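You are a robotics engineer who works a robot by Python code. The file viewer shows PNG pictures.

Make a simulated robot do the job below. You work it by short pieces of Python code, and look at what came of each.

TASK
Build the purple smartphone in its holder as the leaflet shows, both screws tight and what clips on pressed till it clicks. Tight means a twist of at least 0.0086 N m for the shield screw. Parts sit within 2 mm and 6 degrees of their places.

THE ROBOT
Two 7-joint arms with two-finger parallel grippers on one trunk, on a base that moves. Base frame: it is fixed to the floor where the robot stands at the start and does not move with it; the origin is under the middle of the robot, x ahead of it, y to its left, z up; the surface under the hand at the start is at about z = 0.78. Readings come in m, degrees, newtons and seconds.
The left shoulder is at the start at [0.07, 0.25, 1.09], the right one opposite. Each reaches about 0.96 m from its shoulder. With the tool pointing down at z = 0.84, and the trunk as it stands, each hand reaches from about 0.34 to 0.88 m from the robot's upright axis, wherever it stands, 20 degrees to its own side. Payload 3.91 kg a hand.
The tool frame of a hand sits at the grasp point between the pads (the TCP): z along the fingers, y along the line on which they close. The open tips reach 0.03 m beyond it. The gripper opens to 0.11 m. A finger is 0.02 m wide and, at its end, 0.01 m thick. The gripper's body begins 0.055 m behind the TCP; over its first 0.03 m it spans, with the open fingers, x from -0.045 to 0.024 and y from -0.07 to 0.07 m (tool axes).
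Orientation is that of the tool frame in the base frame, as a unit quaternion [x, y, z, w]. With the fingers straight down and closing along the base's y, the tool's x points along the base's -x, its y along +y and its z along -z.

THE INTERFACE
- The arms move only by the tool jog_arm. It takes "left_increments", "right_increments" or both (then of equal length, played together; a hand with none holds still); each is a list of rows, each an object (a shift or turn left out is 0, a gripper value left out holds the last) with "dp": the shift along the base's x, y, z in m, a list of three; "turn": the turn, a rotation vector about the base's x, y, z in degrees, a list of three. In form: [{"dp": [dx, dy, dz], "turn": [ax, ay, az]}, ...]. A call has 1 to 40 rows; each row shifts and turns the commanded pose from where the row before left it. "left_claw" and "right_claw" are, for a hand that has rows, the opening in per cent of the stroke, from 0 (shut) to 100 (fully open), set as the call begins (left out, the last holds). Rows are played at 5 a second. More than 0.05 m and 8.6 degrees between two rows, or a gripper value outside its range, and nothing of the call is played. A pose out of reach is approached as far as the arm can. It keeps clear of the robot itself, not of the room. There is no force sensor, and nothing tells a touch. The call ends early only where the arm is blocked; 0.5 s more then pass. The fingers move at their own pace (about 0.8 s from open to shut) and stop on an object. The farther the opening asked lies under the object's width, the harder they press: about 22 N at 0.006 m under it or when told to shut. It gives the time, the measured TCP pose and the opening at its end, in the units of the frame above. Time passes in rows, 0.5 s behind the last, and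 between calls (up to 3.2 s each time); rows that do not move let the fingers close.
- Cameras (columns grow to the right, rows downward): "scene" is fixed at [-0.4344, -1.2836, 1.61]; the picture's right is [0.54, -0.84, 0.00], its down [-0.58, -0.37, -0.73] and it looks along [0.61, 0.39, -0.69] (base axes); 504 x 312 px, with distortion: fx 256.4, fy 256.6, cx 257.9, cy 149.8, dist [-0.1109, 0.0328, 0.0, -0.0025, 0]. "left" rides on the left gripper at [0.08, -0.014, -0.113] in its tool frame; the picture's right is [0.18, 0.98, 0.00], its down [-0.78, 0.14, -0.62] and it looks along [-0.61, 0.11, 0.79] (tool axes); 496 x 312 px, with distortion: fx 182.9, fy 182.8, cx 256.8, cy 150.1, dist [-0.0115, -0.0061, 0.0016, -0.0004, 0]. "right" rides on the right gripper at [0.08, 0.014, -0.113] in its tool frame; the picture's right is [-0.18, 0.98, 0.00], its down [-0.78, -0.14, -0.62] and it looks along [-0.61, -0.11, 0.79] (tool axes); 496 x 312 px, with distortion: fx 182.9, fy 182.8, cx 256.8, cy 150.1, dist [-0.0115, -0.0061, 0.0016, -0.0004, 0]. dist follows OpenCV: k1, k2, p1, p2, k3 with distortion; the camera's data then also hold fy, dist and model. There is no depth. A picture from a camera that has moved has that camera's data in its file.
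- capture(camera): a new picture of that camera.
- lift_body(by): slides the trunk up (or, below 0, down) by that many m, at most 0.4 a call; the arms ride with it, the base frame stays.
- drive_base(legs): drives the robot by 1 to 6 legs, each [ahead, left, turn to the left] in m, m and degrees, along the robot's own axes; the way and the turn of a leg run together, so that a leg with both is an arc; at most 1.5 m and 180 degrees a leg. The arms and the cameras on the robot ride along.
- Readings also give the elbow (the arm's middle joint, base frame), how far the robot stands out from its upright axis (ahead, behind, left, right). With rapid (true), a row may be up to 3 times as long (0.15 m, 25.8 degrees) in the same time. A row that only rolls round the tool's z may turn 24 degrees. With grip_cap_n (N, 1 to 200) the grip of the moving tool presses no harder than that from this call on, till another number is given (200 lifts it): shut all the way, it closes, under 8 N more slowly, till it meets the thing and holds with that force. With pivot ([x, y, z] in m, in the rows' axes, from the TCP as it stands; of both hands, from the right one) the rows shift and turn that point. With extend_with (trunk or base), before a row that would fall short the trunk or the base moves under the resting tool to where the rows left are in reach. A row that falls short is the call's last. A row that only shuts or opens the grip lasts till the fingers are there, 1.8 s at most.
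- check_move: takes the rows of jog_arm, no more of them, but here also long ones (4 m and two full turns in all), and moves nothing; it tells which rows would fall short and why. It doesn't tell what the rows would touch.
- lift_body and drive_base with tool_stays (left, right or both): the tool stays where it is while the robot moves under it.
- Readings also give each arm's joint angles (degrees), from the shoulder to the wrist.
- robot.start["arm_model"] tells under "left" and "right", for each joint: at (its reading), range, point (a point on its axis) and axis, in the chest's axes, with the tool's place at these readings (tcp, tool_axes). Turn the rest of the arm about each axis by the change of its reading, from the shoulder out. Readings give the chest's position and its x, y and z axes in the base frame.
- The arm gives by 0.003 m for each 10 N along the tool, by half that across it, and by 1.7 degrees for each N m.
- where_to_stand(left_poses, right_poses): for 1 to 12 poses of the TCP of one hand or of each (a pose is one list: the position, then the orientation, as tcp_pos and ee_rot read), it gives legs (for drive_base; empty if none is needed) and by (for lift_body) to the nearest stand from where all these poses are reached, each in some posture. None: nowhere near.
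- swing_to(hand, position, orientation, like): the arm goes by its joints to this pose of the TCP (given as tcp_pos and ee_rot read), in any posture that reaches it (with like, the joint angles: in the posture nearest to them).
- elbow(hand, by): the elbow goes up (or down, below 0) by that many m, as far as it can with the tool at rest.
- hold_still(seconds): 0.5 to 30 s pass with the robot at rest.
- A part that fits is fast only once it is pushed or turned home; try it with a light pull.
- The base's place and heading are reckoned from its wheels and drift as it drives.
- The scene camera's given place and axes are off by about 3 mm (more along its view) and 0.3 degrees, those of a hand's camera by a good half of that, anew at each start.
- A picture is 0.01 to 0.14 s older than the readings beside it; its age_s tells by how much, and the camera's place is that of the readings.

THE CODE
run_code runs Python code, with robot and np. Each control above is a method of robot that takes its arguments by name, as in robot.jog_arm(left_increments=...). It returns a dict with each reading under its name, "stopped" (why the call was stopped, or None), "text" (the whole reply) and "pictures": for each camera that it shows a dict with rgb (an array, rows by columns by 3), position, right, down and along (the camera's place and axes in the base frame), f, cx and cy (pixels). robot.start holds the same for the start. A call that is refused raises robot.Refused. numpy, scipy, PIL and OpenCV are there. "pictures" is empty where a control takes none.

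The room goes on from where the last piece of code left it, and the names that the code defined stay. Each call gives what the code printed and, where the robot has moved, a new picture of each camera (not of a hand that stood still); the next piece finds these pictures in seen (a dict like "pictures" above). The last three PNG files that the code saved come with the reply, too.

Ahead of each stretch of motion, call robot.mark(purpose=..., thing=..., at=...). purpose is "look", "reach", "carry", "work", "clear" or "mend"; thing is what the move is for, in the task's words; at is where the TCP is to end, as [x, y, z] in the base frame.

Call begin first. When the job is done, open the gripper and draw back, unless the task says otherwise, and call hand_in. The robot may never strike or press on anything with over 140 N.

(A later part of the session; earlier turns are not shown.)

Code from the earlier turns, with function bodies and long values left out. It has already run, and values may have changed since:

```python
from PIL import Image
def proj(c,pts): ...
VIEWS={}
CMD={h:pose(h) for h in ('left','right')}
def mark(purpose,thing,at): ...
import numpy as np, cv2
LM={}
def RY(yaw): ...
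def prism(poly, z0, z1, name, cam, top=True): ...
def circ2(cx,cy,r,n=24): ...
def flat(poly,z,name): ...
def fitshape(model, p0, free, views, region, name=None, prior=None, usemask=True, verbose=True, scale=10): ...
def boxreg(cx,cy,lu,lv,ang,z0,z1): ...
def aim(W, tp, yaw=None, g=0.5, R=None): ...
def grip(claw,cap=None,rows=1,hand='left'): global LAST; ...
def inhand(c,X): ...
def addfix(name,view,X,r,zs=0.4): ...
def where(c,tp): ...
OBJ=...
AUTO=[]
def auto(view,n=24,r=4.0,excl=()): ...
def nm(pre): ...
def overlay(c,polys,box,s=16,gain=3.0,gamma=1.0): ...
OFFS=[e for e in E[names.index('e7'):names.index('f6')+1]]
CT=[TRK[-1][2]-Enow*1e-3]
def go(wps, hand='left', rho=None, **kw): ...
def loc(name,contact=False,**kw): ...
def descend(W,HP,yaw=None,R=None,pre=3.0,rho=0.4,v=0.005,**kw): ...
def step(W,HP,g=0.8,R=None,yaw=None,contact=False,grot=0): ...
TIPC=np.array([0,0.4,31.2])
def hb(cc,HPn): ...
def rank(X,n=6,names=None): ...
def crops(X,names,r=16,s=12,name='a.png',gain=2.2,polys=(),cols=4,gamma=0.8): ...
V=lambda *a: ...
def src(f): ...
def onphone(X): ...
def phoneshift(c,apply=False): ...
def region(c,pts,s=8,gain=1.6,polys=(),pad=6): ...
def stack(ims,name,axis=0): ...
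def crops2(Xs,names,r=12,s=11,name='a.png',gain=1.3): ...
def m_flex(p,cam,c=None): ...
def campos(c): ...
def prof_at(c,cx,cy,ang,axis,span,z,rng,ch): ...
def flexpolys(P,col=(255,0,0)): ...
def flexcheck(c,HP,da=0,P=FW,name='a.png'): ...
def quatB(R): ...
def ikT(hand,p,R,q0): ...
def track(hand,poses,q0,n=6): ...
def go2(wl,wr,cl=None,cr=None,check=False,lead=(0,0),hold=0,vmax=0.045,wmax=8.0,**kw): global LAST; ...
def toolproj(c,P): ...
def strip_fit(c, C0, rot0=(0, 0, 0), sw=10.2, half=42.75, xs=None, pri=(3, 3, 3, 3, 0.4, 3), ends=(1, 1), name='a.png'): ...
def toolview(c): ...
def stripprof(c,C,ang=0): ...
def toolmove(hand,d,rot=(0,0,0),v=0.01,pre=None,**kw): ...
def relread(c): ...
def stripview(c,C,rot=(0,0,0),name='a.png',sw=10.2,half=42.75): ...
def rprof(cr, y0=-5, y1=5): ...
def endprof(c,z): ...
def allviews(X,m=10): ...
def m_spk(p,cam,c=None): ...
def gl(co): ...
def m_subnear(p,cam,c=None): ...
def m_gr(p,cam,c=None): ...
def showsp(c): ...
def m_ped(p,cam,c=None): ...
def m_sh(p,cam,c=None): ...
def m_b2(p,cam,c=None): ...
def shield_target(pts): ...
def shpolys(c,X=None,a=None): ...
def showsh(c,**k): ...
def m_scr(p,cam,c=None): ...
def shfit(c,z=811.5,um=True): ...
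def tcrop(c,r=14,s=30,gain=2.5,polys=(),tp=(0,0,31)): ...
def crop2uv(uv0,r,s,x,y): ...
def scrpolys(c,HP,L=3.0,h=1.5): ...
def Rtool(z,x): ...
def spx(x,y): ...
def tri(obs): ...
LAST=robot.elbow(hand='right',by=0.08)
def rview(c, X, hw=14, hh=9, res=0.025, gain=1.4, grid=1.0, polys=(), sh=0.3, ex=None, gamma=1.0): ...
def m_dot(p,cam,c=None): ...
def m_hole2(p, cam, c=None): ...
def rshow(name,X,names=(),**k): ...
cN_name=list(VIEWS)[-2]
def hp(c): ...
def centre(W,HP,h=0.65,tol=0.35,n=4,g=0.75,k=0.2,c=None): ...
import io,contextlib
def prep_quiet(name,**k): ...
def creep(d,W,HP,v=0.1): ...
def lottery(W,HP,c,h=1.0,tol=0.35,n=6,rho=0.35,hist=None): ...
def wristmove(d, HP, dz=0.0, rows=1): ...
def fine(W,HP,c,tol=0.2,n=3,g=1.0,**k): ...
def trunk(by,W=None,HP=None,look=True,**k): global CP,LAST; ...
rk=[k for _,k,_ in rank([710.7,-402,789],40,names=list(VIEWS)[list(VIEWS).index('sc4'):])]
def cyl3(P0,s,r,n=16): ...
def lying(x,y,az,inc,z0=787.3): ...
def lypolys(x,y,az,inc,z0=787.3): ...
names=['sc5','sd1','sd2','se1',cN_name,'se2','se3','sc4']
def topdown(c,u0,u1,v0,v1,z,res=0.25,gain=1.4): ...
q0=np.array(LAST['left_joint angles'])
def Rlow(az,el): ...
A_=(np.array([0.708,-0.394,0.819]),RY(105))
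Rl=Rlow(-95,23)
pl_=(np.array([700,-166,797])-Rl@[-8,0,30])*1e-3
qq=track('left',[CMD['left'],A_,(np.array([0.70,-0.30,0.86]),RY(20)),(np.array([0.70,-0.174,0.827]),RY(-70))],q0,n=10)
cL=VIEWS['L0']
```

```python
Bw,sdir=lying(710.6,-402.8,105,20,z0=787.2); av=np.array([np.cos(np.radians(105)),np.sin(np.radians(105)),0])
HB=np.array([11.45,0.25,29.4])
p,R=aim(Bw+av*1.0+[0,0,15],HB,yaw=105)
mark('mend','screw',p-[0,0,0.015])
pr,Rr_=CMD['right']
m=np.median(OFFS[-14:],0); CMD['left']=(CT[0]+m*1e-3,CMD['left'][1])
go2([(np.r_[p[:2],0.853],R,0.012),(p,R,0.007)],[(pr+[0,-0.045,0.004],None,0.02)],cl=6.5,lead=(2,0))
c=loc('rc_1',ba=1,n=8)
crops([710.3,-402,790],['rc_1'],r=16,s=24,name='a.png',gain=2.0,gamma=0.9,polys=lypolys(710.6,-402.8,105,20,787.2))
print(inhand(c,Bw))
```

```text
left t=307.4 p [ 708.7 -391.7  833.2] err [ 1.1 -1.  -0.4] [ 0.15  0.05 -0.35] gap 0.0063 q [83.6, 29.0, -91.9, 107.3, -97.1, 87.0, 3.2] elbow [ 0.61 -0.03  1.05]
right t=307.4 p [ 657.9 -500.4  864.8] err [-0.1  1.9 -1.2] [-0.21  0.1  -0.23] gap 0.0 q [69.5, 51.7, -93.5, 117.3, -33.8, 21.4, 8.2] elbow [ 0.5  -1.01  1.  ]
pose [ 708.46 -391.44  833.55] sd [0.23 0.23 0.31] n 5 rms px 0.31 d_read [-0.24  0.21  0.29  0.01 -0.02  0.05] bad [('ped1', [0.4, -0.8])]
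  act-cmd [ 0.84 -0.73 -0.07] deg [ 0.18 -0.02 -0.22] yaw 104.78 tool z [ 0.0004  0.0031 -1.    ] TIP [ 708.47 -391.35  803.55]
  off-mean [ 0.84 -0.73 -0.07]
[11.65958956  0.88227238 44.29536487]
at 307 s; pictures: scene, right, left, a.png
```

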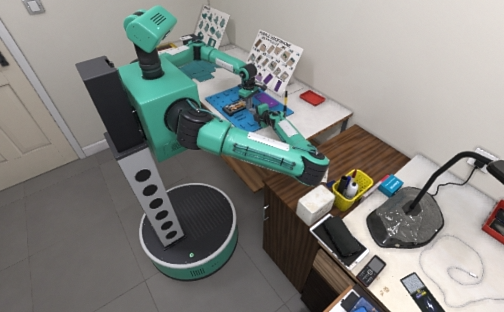

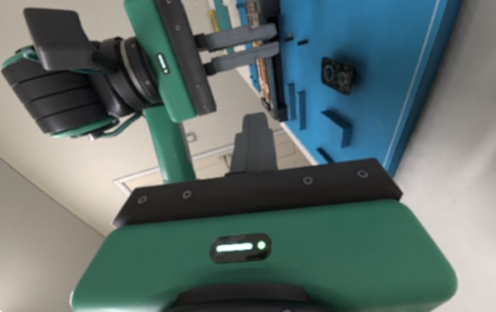

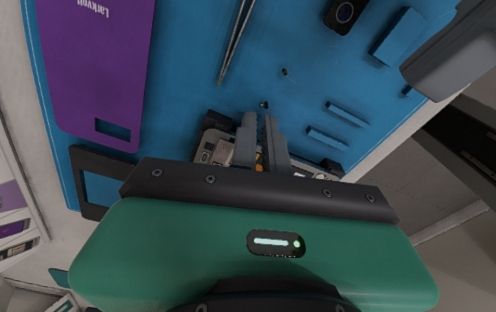

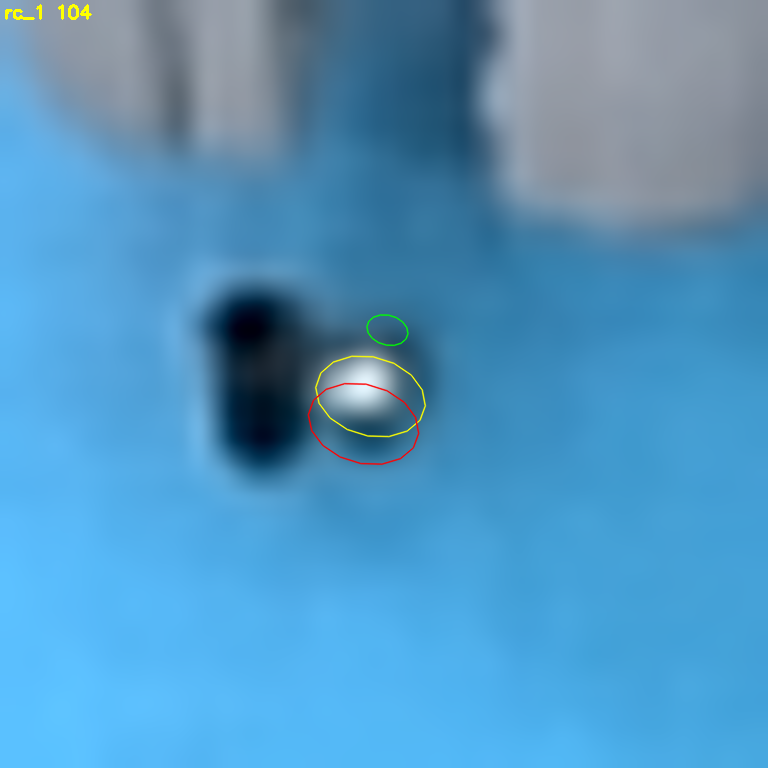

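```python
def m_post(p,cam,c=None): return prism(circ2(p['x'],p['y'],p['r']),787.2,p['z'],'p',cam)+flat(circ2(p['x'],p['y'],1.05),p['z'],'h')
def m_ly(p,cam,c=None):
    B,s=lying(p['x'],p['y'],p['az'],p['inc'],p['z0']); o=[]
    def hull(P,name):
        uv=proj(c,P*1e-3); idx=cv2.convexHull(uv.astype(np.float32),returnPoints=False).ravel(); return [(P[idx],name,None)]
    sh_=hull(np.r_[cyl3(B,s,0.82),cyl3(B+3.6*s,s,0.82)],'s'); hd=hull(np.r_[cyl3(B,s,2.15),cyl3(B-1.45*s,s,2.15)],'hd')
    if (cam-B)@s>0: o=hd+[(cyl3(B,s,2.15),'hb',None)]+sh_
    else: o=sh_+hd+[(cyl3(B-1.45*s,s,2.15),'ht',None)]
    if p.get('post',0): o+=m_post(dict(x=p['px'],y=p['py'],r=1.8,z=795.9),cam)
    return o
LY=dict(x=710.6,y=-402.8,az=105,inc=20,z0=787.2,post=1,px=707.0,py=-405.0)
for k in ('sc5','se1','se3','d_97','se2','s_110','rc_1'):
    print(k,end=' '); q=fitshape(m_ly,LY,['x','y','px','py'],[VIEWS[k]],boxreg(709,-403,11,10,0,787,796),None); print('      rel',round(q['x']-q['px'],2),round(q['y']-q['py'],2))
LY=fitshape(m_ly,LY,['x','y','az','px','py'],V('sc5','se1','se3','d_97','se2','s_110','rc_1','sd1'),boxreg(709,-403,11,10,0,787,796),'a.png',scale=10)
```

```text
sc5 x=710.62(0.16) y=-402.95(0.15) px=707.02(0.17) py=-404.81(0.09) rms 6.4
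      rel 3.6 1.85
se1 x=710.94(0.15) y=-403.31(0.09) px=707.32(0.12) py=-405.06(0.10) rms 5.1
      rel 3.62 1.75
se3 x=710.44(0.15) y=-403.22(0.08) px=707.15(0.10) py=-405.03(0.09) rms 4.3
      rel 3.29 1.81
d_97 x=710.81(0.12) y=-403.00(0.10) px=707.18(0.06) py=-404.99(0.05) rms 2.9
      rel 3.63 1.99
se2 x=710.63(0.10) y=-402.86(0.12) px=707.08(0.05) py=-405.06(0.05) rms 3.0
      rel 3.55 2.2
s_110 x=710.81(0.13) y=-403.23(0.09) px=707.25(0.07) py=-404.99(0.06) rms 3.8
      rel 3.56 1.76
rc_1 x=710.86(0.17) y=-403.00(0.12) px=707.14(0.06) py=-404.89(0.07) rms 3.6
      rel 3.73 1.89
x=710.71(0.05) y=-403.16(0.04) az=105.20(0.64) px=707.19(0.03) py=-405.02(0.03) rms 4.5
at 307 s; pictures: none, as the robot has not moved
```

```python
OBJ.update(fped=[604,658,-433,-394,794.8],shped=[633,654,-513,-477,794.8])
auto('rc_1',excl=('batt','flex','spk'))
c=VIEWS['rc_1']
for nme,X,r in (('Apost2',[706.5,-437.2,792],3.5),('Atw',[751.5,-405,795.5],4.0),('Apost1',[707.14,-404.9,792],2.5)):
    addfix(nme,'rc_1',X,r,zs=1.0); LM[nme]['sig']=0.1; AUTO.append(nme); c['obs'].pop(nme,None)
Bw,sdir=lying(710.8,-403.0,105,20,z0=787.2); HB=np.array([11.5,0.25,29.4])
c=descend(Bw+av*1.8+[0,0,2.0],HB,yaw=105); print(inhand(c,Bw))
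def lyshow(c,x,y,az,z0,r=14,s=28,gain=2.2):
    P=lying(x,y,az,20,z0)[0]; uv=proj(c,P*1e-3).round().astype(int); box=(uv[0]-r,uv[1]-r,uv[0]+r,uv[1]+r)
    g=c['gap']*500; pad=[([where(c,[xx,0.25+sg*g,zz]) for xx,zz in ((10.3,31.2),(-10.3,31.2),(-10.3,22),(10.3,22))],(0,255,255)) for sg in (1,-1)]
    stack([overlay(c,lypolys(x,y,az,20,z0)+pad,box,s=s,gain=gain,gamma=0.9),overlay(c,[],box,s=s,gain=gain,gamma=0.9)],'a.png',axis=1)
lyshow(c,710.8,-403,105,787.2)
```

```text
auto {'cover': 5, 'fped': 5, 'shped': 5, 'phone': 3, 'shield': 1, 'deco': 5}
pose [ 707.92 -390.37  821.51] sd [0.1  0.08 0.12] n 21 rms px 0.46 d_read [-0.91 -0.22 -0.21  0.    0.1   0.12] bad [('Ashped3', [1.0, 0.6]), ('Adeco4', [-0.9, -0.5]), ('Ashped4', [1.1, -1.6]), ('Atw', [0.5, -1.0])]
  act-cmd [ 0.3  -0.24  0.87] deg [ 0.1   0.09 -0.13] yaw 104.76 tool z [-0.0013  0.0033 -1.    ] TIP [ 707.88 -390.27  791.51]
  off-mean [ 0.62 -0.53  0.84]
   -> point [ 710.57 -401.46  792.07] err [ 0.23 -0.19  0.85] in tool [ 0.24 -0.17 -0.85] gap 0.0063
[13.06331003  0.41529272 32.24028285]
at 309 s; pictures: scene, left, a.png
```

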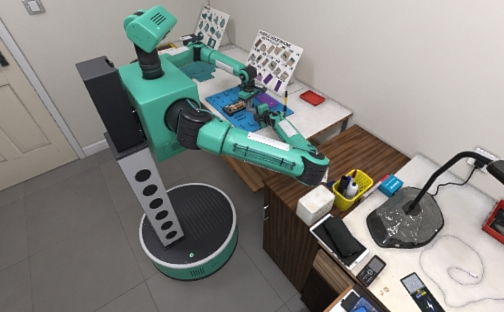

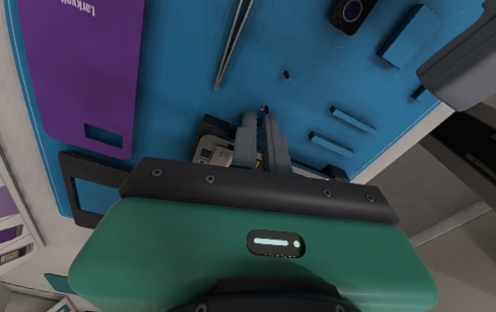

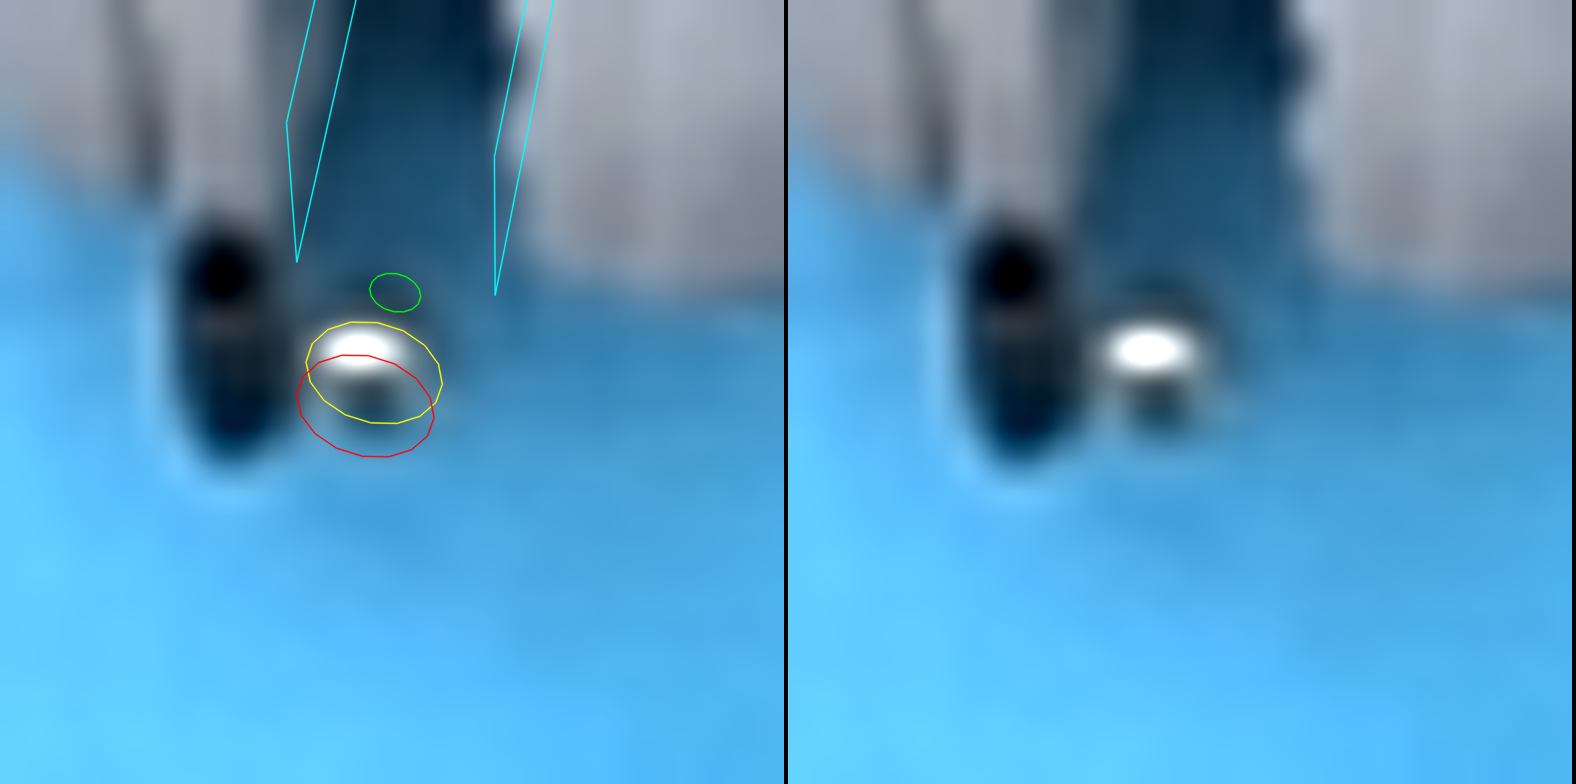

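```python
vn=list(VIEWS)[-1]
auto(vn,excl=('batt','flex','spk','shped'))
for nme,X,r in (('Apost2',[706.5,-437.2,792],3.5),('Atw',[751.5,-405,795.5],4.0)):
    addfix(nme,vn,X,r,zs=1.0); LM[nme]['sig']=0.1; AUTO.append(nme); c['obs'].pop(nme,None)
q=fitshape(m_ly,LY,['x','y','px','py'],[c],boxreg(709,-403.5,11,8,0,787,793),None,usemask=False)
c=step(Bw+av*0.25+[0,0,-0.15],HB,g=0.9,contact=True); print(inhand(c,Bw),'tips',where(c,TIPC)[2])
lyshow(c,710.8,-403,105,787.2)
cr=rshow('R30',[710,-401,792],[],gain=2.0,hw=18,hh=10,res=0.025)
```

```text
auto {'cover': 4, 'fped': 5, 'phone': 2, 'deco': 2, 'shield': 1}
x=710.59(0.20) y=-403.21(0.14) px=707.09(0.08) py=-404.80(0.11) rms 5.1
pose [ 708.09 -391.73  818.67] sd [0.08 0.07 0.1 ] n 18 rms px 0.21 d_read [ 0.32 -0.45  0.81 -0.03  0.03  0.07] bad [('ped1', [0.0, -1.0])]
  act-cmd [ 0.02 -0.19  0.16] deg [ 0.01 -0.19  0.01] yaw 104.77 tool z [ 0.002   0.0035 -1.    ] TIP [ 708.15 -391.63  788.67]
  off-mean [ 0.58 -0.72  0.91]
   -> point [ 710.84 -402.81  789.23] err [ 0.11 -0.06  0.16] gap 0.0062
[11.66888205  0.33821492 29.41359033] tips 787.4668954182007
at 309 s; pictures: scene, a.png, b.png
```

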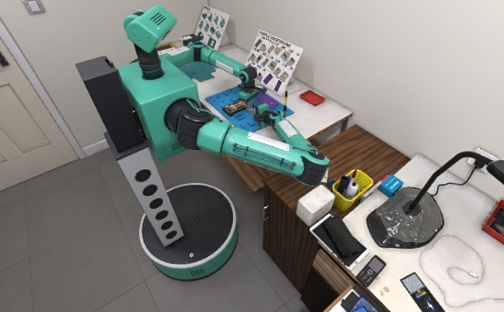

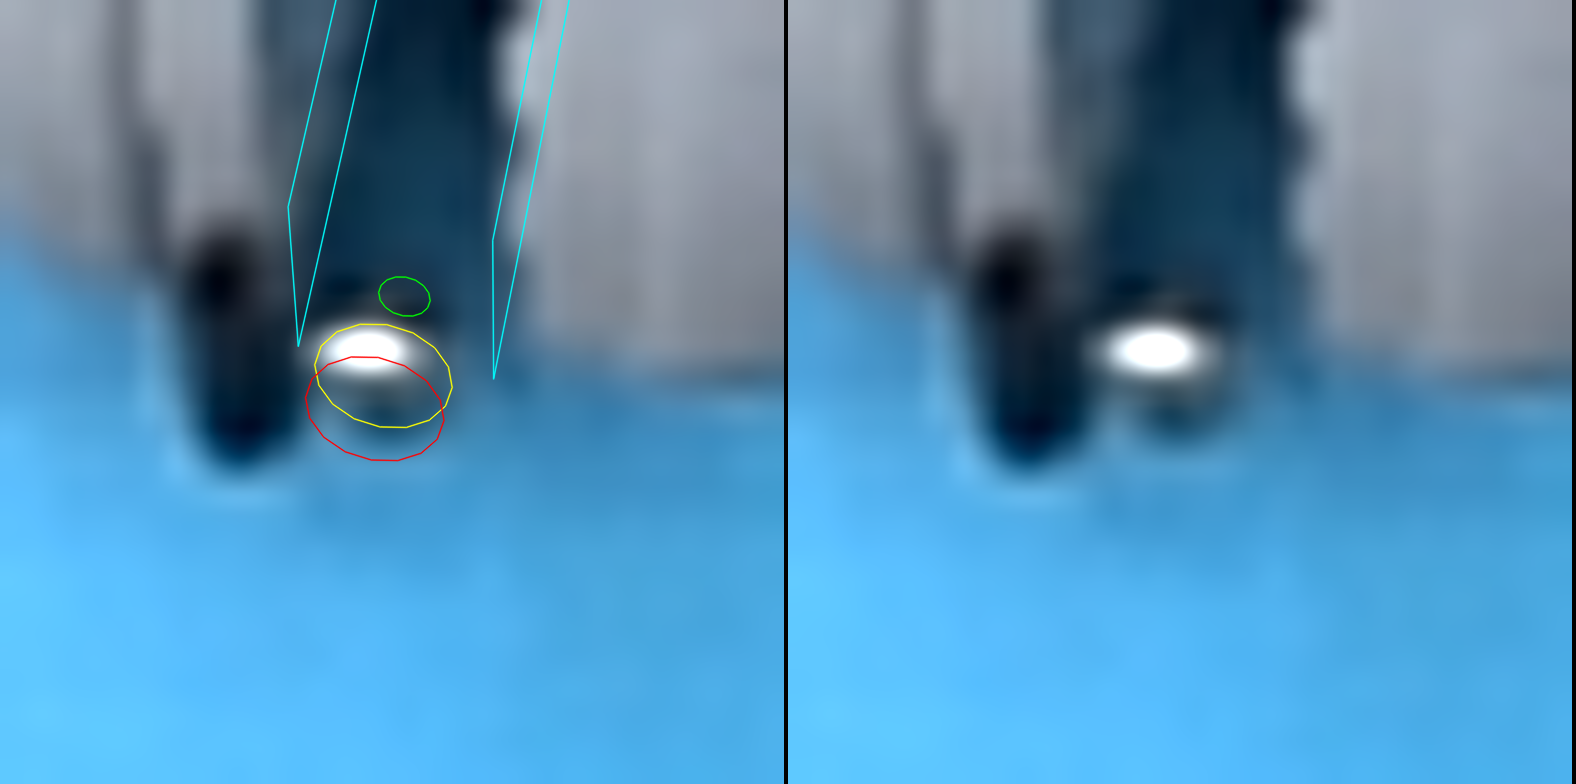

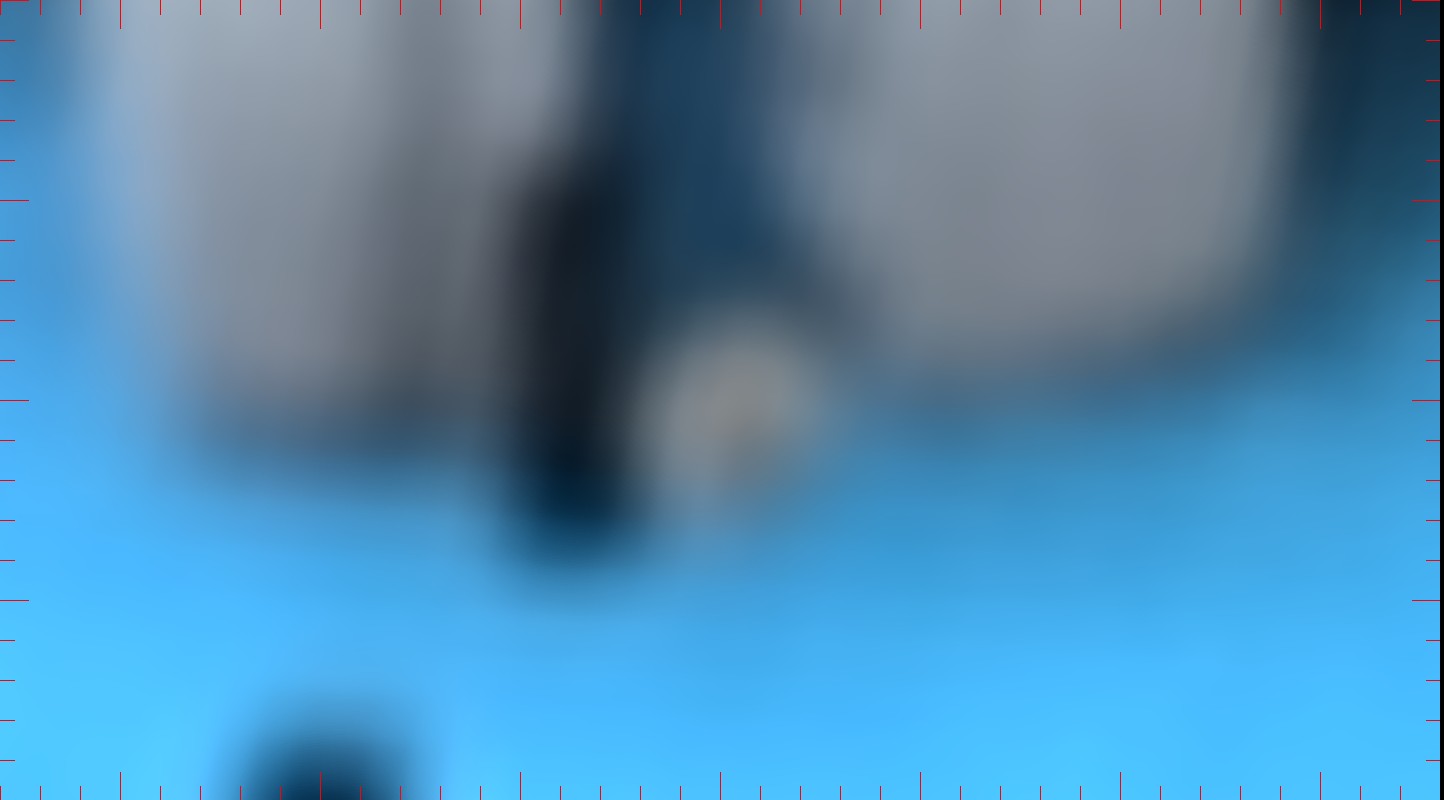

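```python
p0,R0=CMD['left']
go([(p0+(-av*0.4+[0,0,-0.45])*1e-3,None)],quiet=True)
c=loc(nm('s'),contact=True,n=4); print(inhand(c,Bw),'tips',where(c,TIPC)[2])
```

```text
pose [ 708.06 -391.71  818.7 ] sd [0.09 0.07 0.1 ] n 18 rms px 0.28 d_read [ 0.29 -0.46  0.8  -0.05  0.03  0.07] bad [('ped1', [0.2, -0.8]), ('Atw', [-0.5, 1.1])]
  act-cmd [-0.14  0.4   0.48] deg [-0.03 -0.    0.  ] yaw 104.77 tool z [ 0.002   0.0029 -1.    ] TIP [ 708.12 -391.63  788.7 ]
  off-mean [ 0.44 -0.32  1.39]
[11.68110026  0.3050606  29.4503716 ] tips 787.4977337673428
at 309 s; pictures: scene
```

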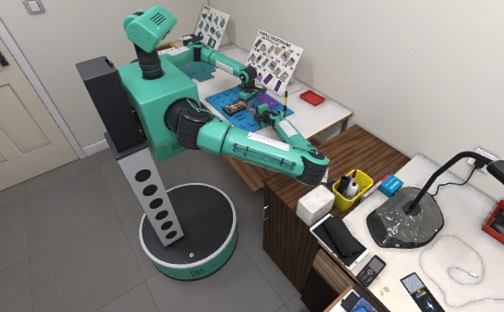

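```python
grip(0.6,200)
c=loc('rc_2',contact=True,n=6); print(inhand(c,Bw),'tips',where(c,TIPC)[2],c['gap'])
lyshow(c,710.8,-403,105,787.2)
```

```text
t=310.0 gap 0.0003 None
pose [ 708.87 -390.95  818.88] sd [0.09 0.08 0.11] n 18 rms px 0.28 d_read [ 0.44 -0.69  0.01 -0.02  0.15  0.05] bad [('ped1', [-0.0, -1.0]), ('Afped5', [0.9, 0.4])]
  act-cmd [0.81 0.76 0.19] deg [0.2  0.16 0.63] yaw 105.40 tool z [-0.0009  0.0065 -1.    ] TIP [ 708.84 -390.76  788.88]
  off-mean [1.25 0.44 1.57]
[12.31902449  1.36571678 29.58289432] tips 787.6844528529982 0.0003
at 310 s; pictures: scene, left, a.png
```

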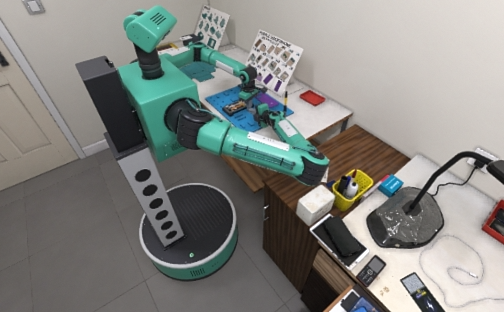

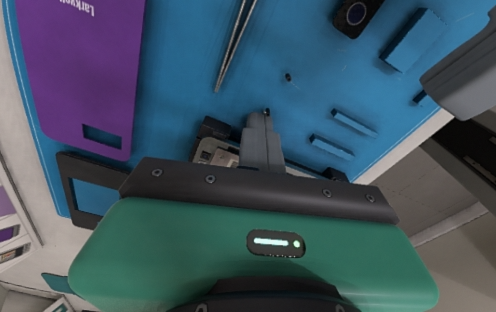

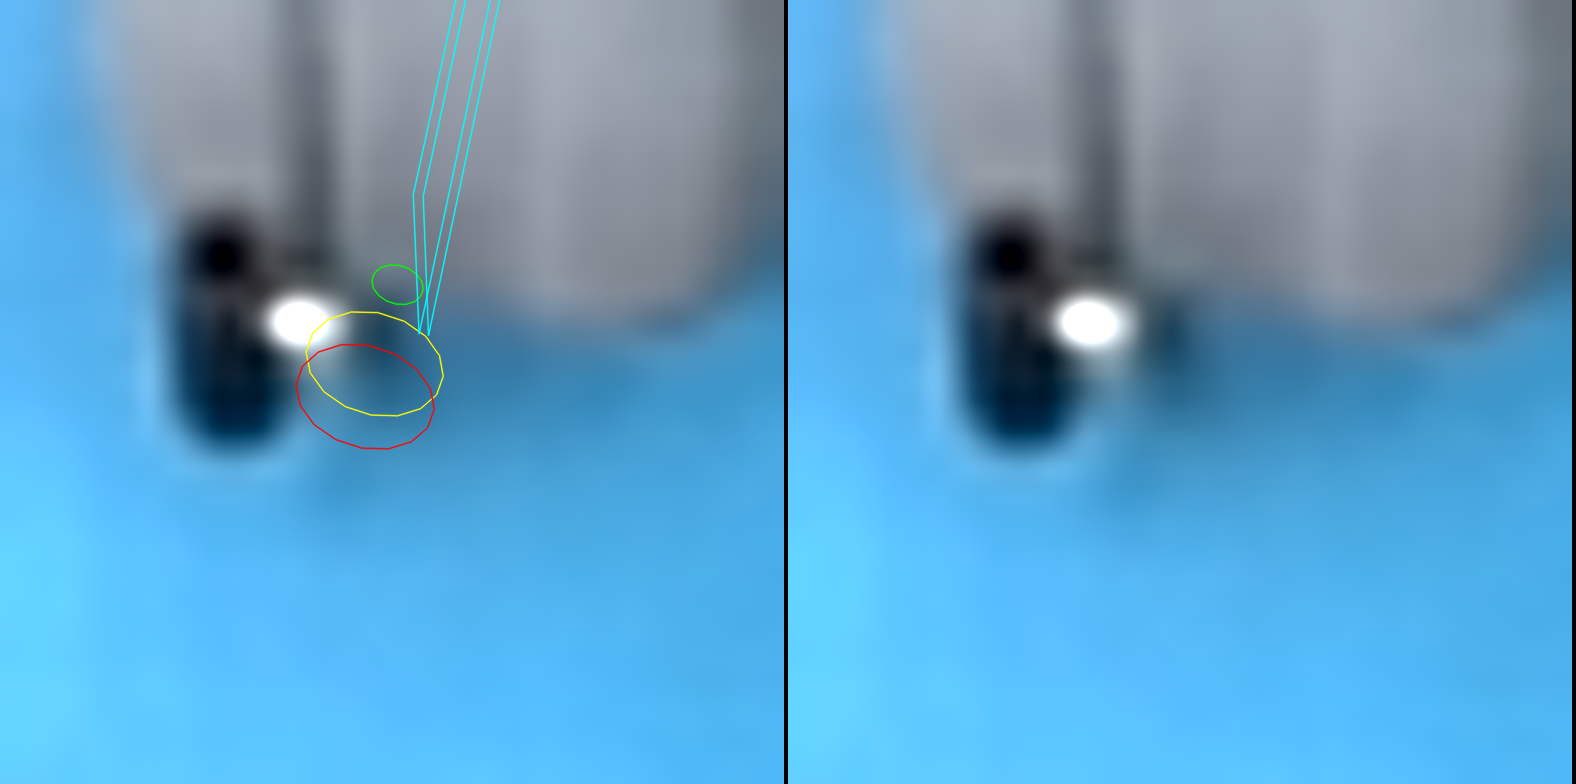

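```python
p0,R0=CMD['left']
cr=rshow('R31',[710,-401,792],[],gain=2.0,hw=18,hh=10,res=0.025)
go([(p0+(av*0.7+[0,0,5])*1e-3,None,0.004),(p0+(av*1.0+[0,0,15])*1e-3,None,0.008)],quiet=True)
c=loc('rc_3',n=8)
crops([709.7,-403,790],['rc_1','rc_3'],r=12,s=34,name='a.png',gain=2.0,gamma=0.9)
cr=rshow('R32',[710,-401,792],['R31'],gain=2.0,hw=12,hh=9,res=0.025)
```

```text
pose [ 707.51 -390.34  832.04] sd [0.11 0.1  0.14] n 17 rms px 0.32 d_read [ 0.6   0.1   0.07 -0.04 -0.   -0.01] bad [('Atw', [-0.5, 0.9])]
  act-cmd [-1.1  -0.35 -1.84] deg [-0.18 -0.13 -0.13] yaw 105.28 tool z [ 0.0013  0.0034 -1.    ] TIP [ 707.55 -390.24  802.04]
  off-mean [ 0.15  0.09 -0.27]
at 314 s; pictures: scene, left, a.png, b.png
```

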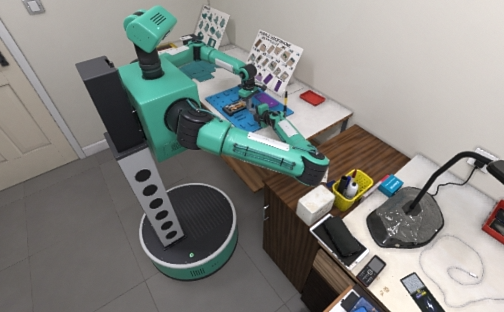

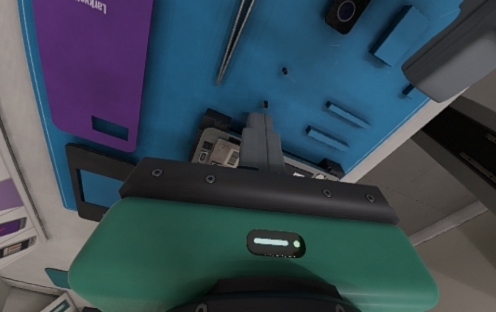

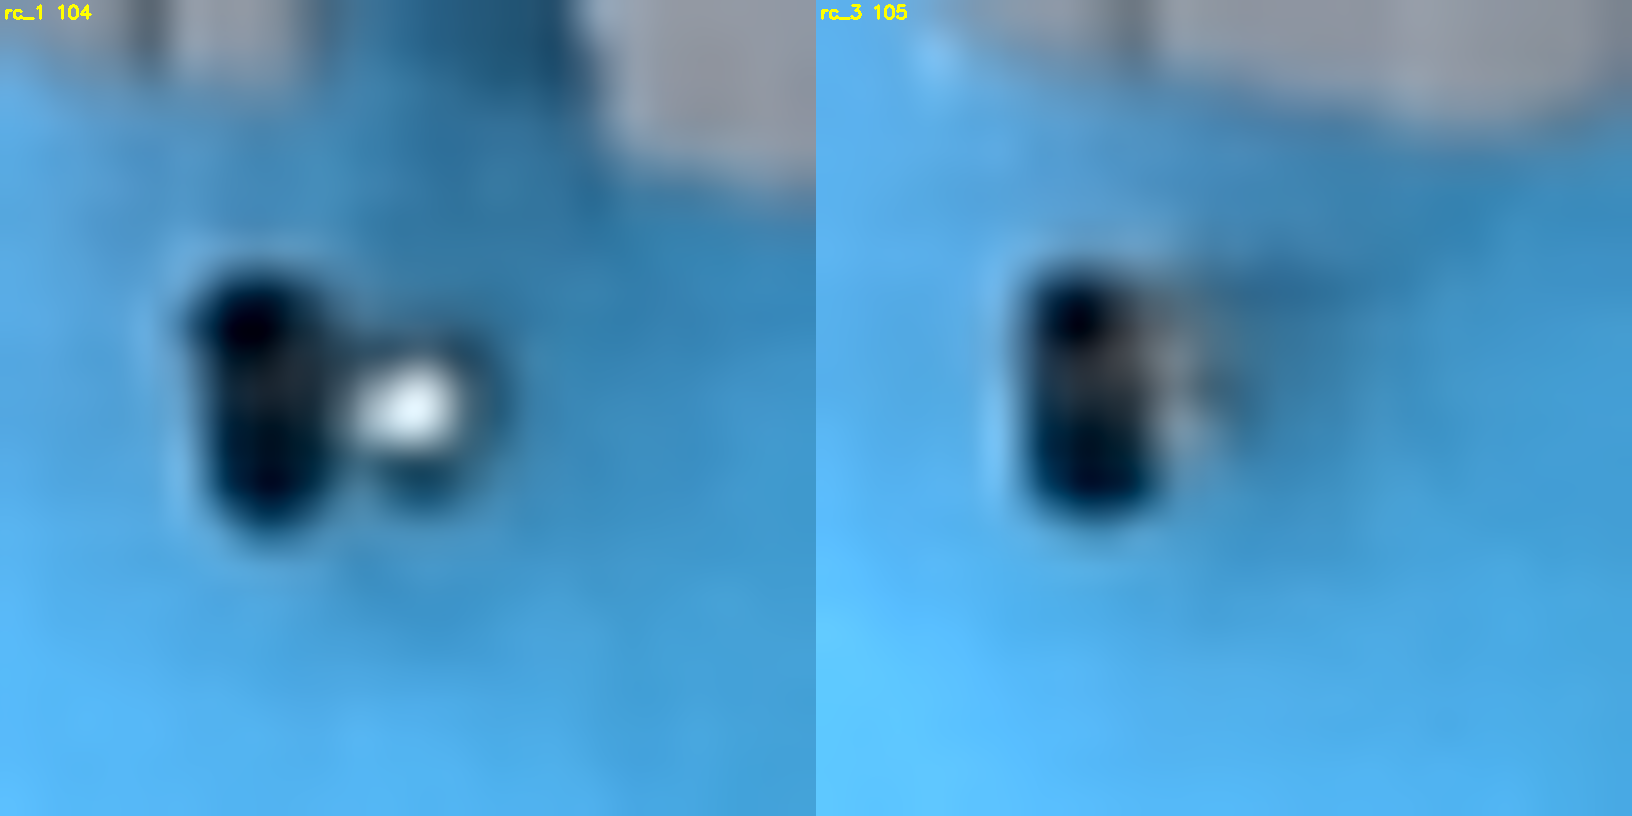

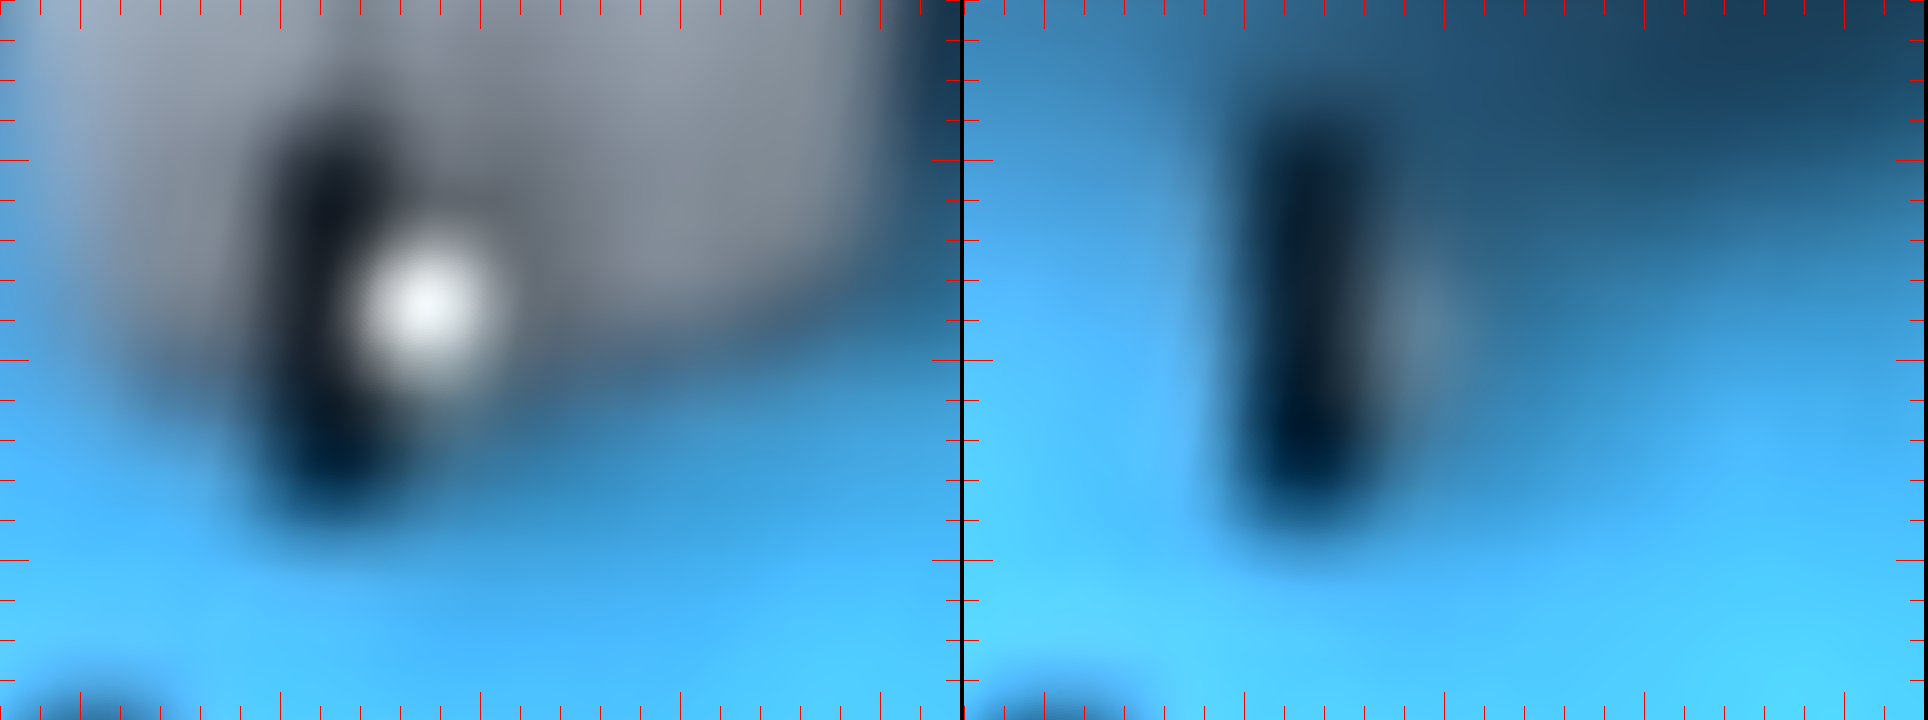

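```python
p0,R0=CMD['left']
p=np.array([679,-330,850])*1e-3
mark('look','screw',p)
go([(np.r_[p0[:2],0.848],None,0.01),(np.r_[p0[:2]+[-0.004,0.010],0.852],None,0.02),(p,None,0.03)],quiet=True,claw=10,rho=0.4)
c=loc('rc_4',n=12,ba=1)
crops([708.7,-403,790],['rc_4','rc_3'],r=12,s=36,name='a.png',gain=1.7,gamma=0.9)
```

```text
pose [ 678.24 -330.94  846.81] sd [0.18 0.15 0.26] n 11 rms px 0.15 d_read [-0.34  0.31 -0.11  0.   -0.01 -0.02] bad []
  act-cmd [-0.76 -0.94 -3.19] deg [-0.26 -0.38 -0.11] yaw 105.17 tool z [ 0.0079 -0.0011 -1.    ] TIP [ 678.48 -330.98  816.81]
  off-mean [-0.72 -0.94 -3.3 ]
at 315 s; pictures: scene, left, a.png
```

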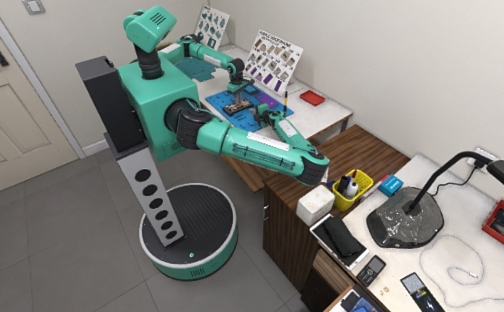

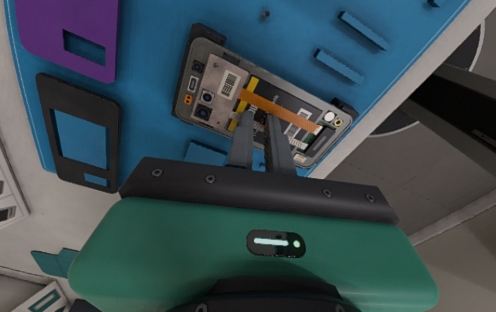

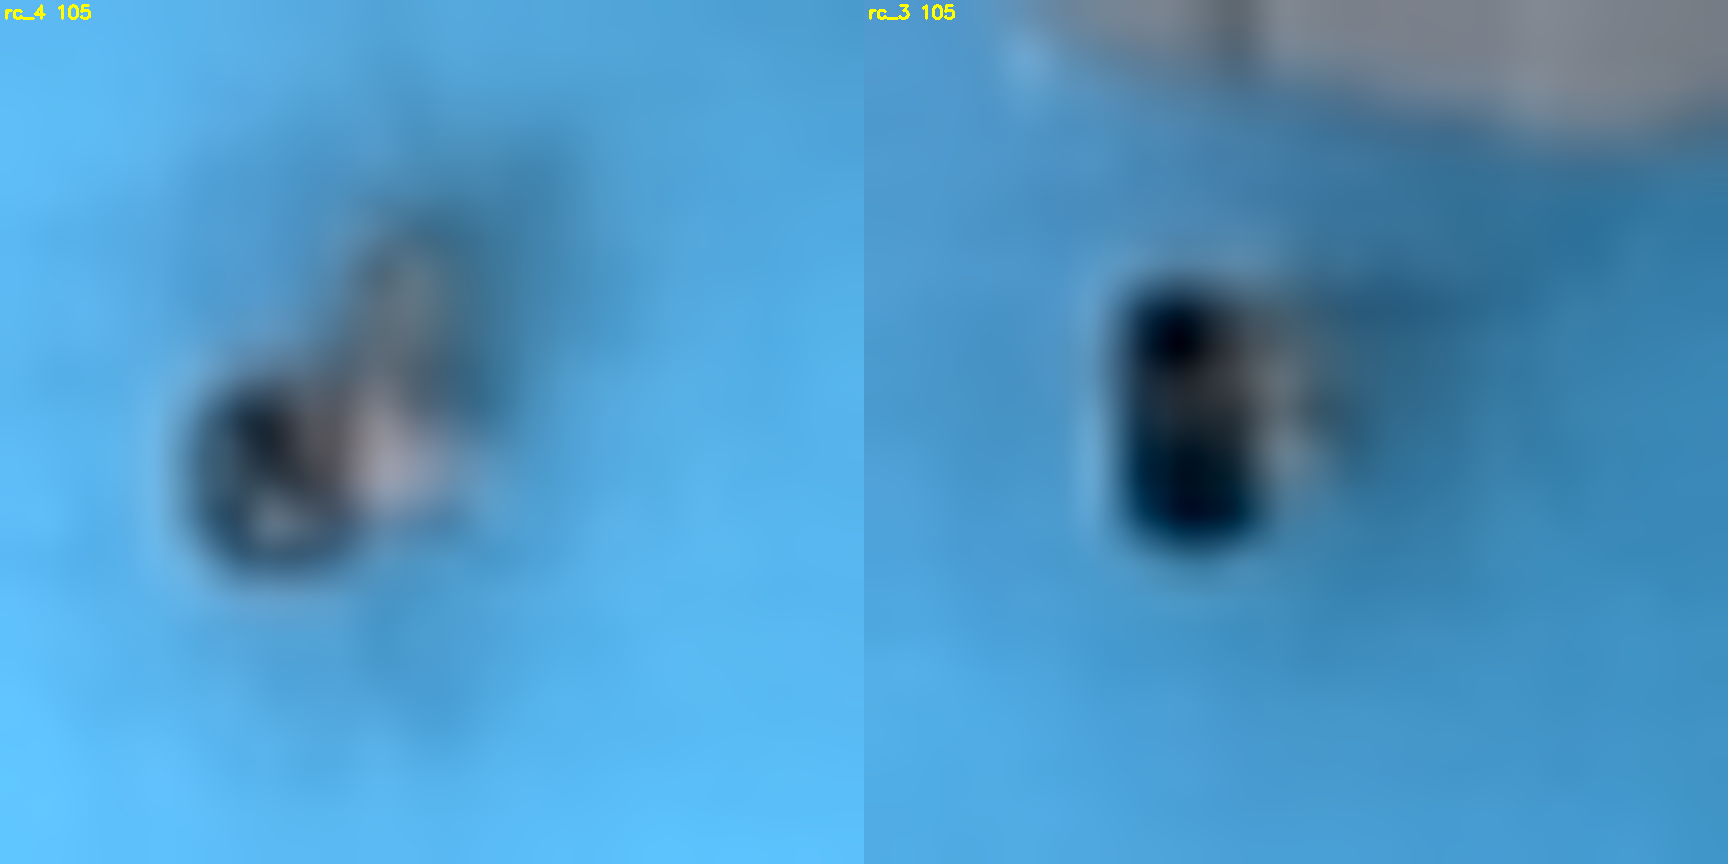

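```python
for k in ('rc_4',):
    for az0 in (80,105,125):
        q=fitshape(m_ly,LY|dict(x=709.0,y=-403,az=az0),['x','y','az','px','py'],[VIEWS[k]],boxreg(708.5,-402.5,12,12,0,787,796),None)
LY2=fitshape(m_ly,LY|dict(x=709.0,y=-403,az=100),['x','y','az','px','py'],V('rc_4','rc_3'),boxreg(708.5,-402.5,12,12,0,787,796),'b.png',scale=26)
pp=[(np.c_[circ2(LY2['px'],LY2['py'],1.8),np.full(24,z)],(0,255,255)) for z in (787.2,795.9)]
crops([708.7,-403,790],['rc_4','rc_3'],r=12,s=36,name='a.png',gain=1.7,gamma=0.9,polys=lypolys(LY2['x'],LY2['y'],LY2['az'],20,787.2)+pp)
```

```text
x=708.48(0.10) y=-401.71(0.12) az=80.68(1.00) px=706.89(0.09) py=-405.18(0.07) rms 4.1
x=708.48(0.08) y=-402.26(0.12) az=105.42(24.04) px=706.88(0.10) py=-405.16(0.07) rms 4.2
x=708.69(0.13) y=-402.53(0.11) az=123.77(1.28) px=706.93(0.10) py=-405.11(0.07) rms 4.4
x=708.63(0.07) y=-402.29(0.10) az=101.07(1.69) px=707.06(0.05) py=-405.05(0.05) rms 3.8
at 315 s; pictures: b.png, a.png
```

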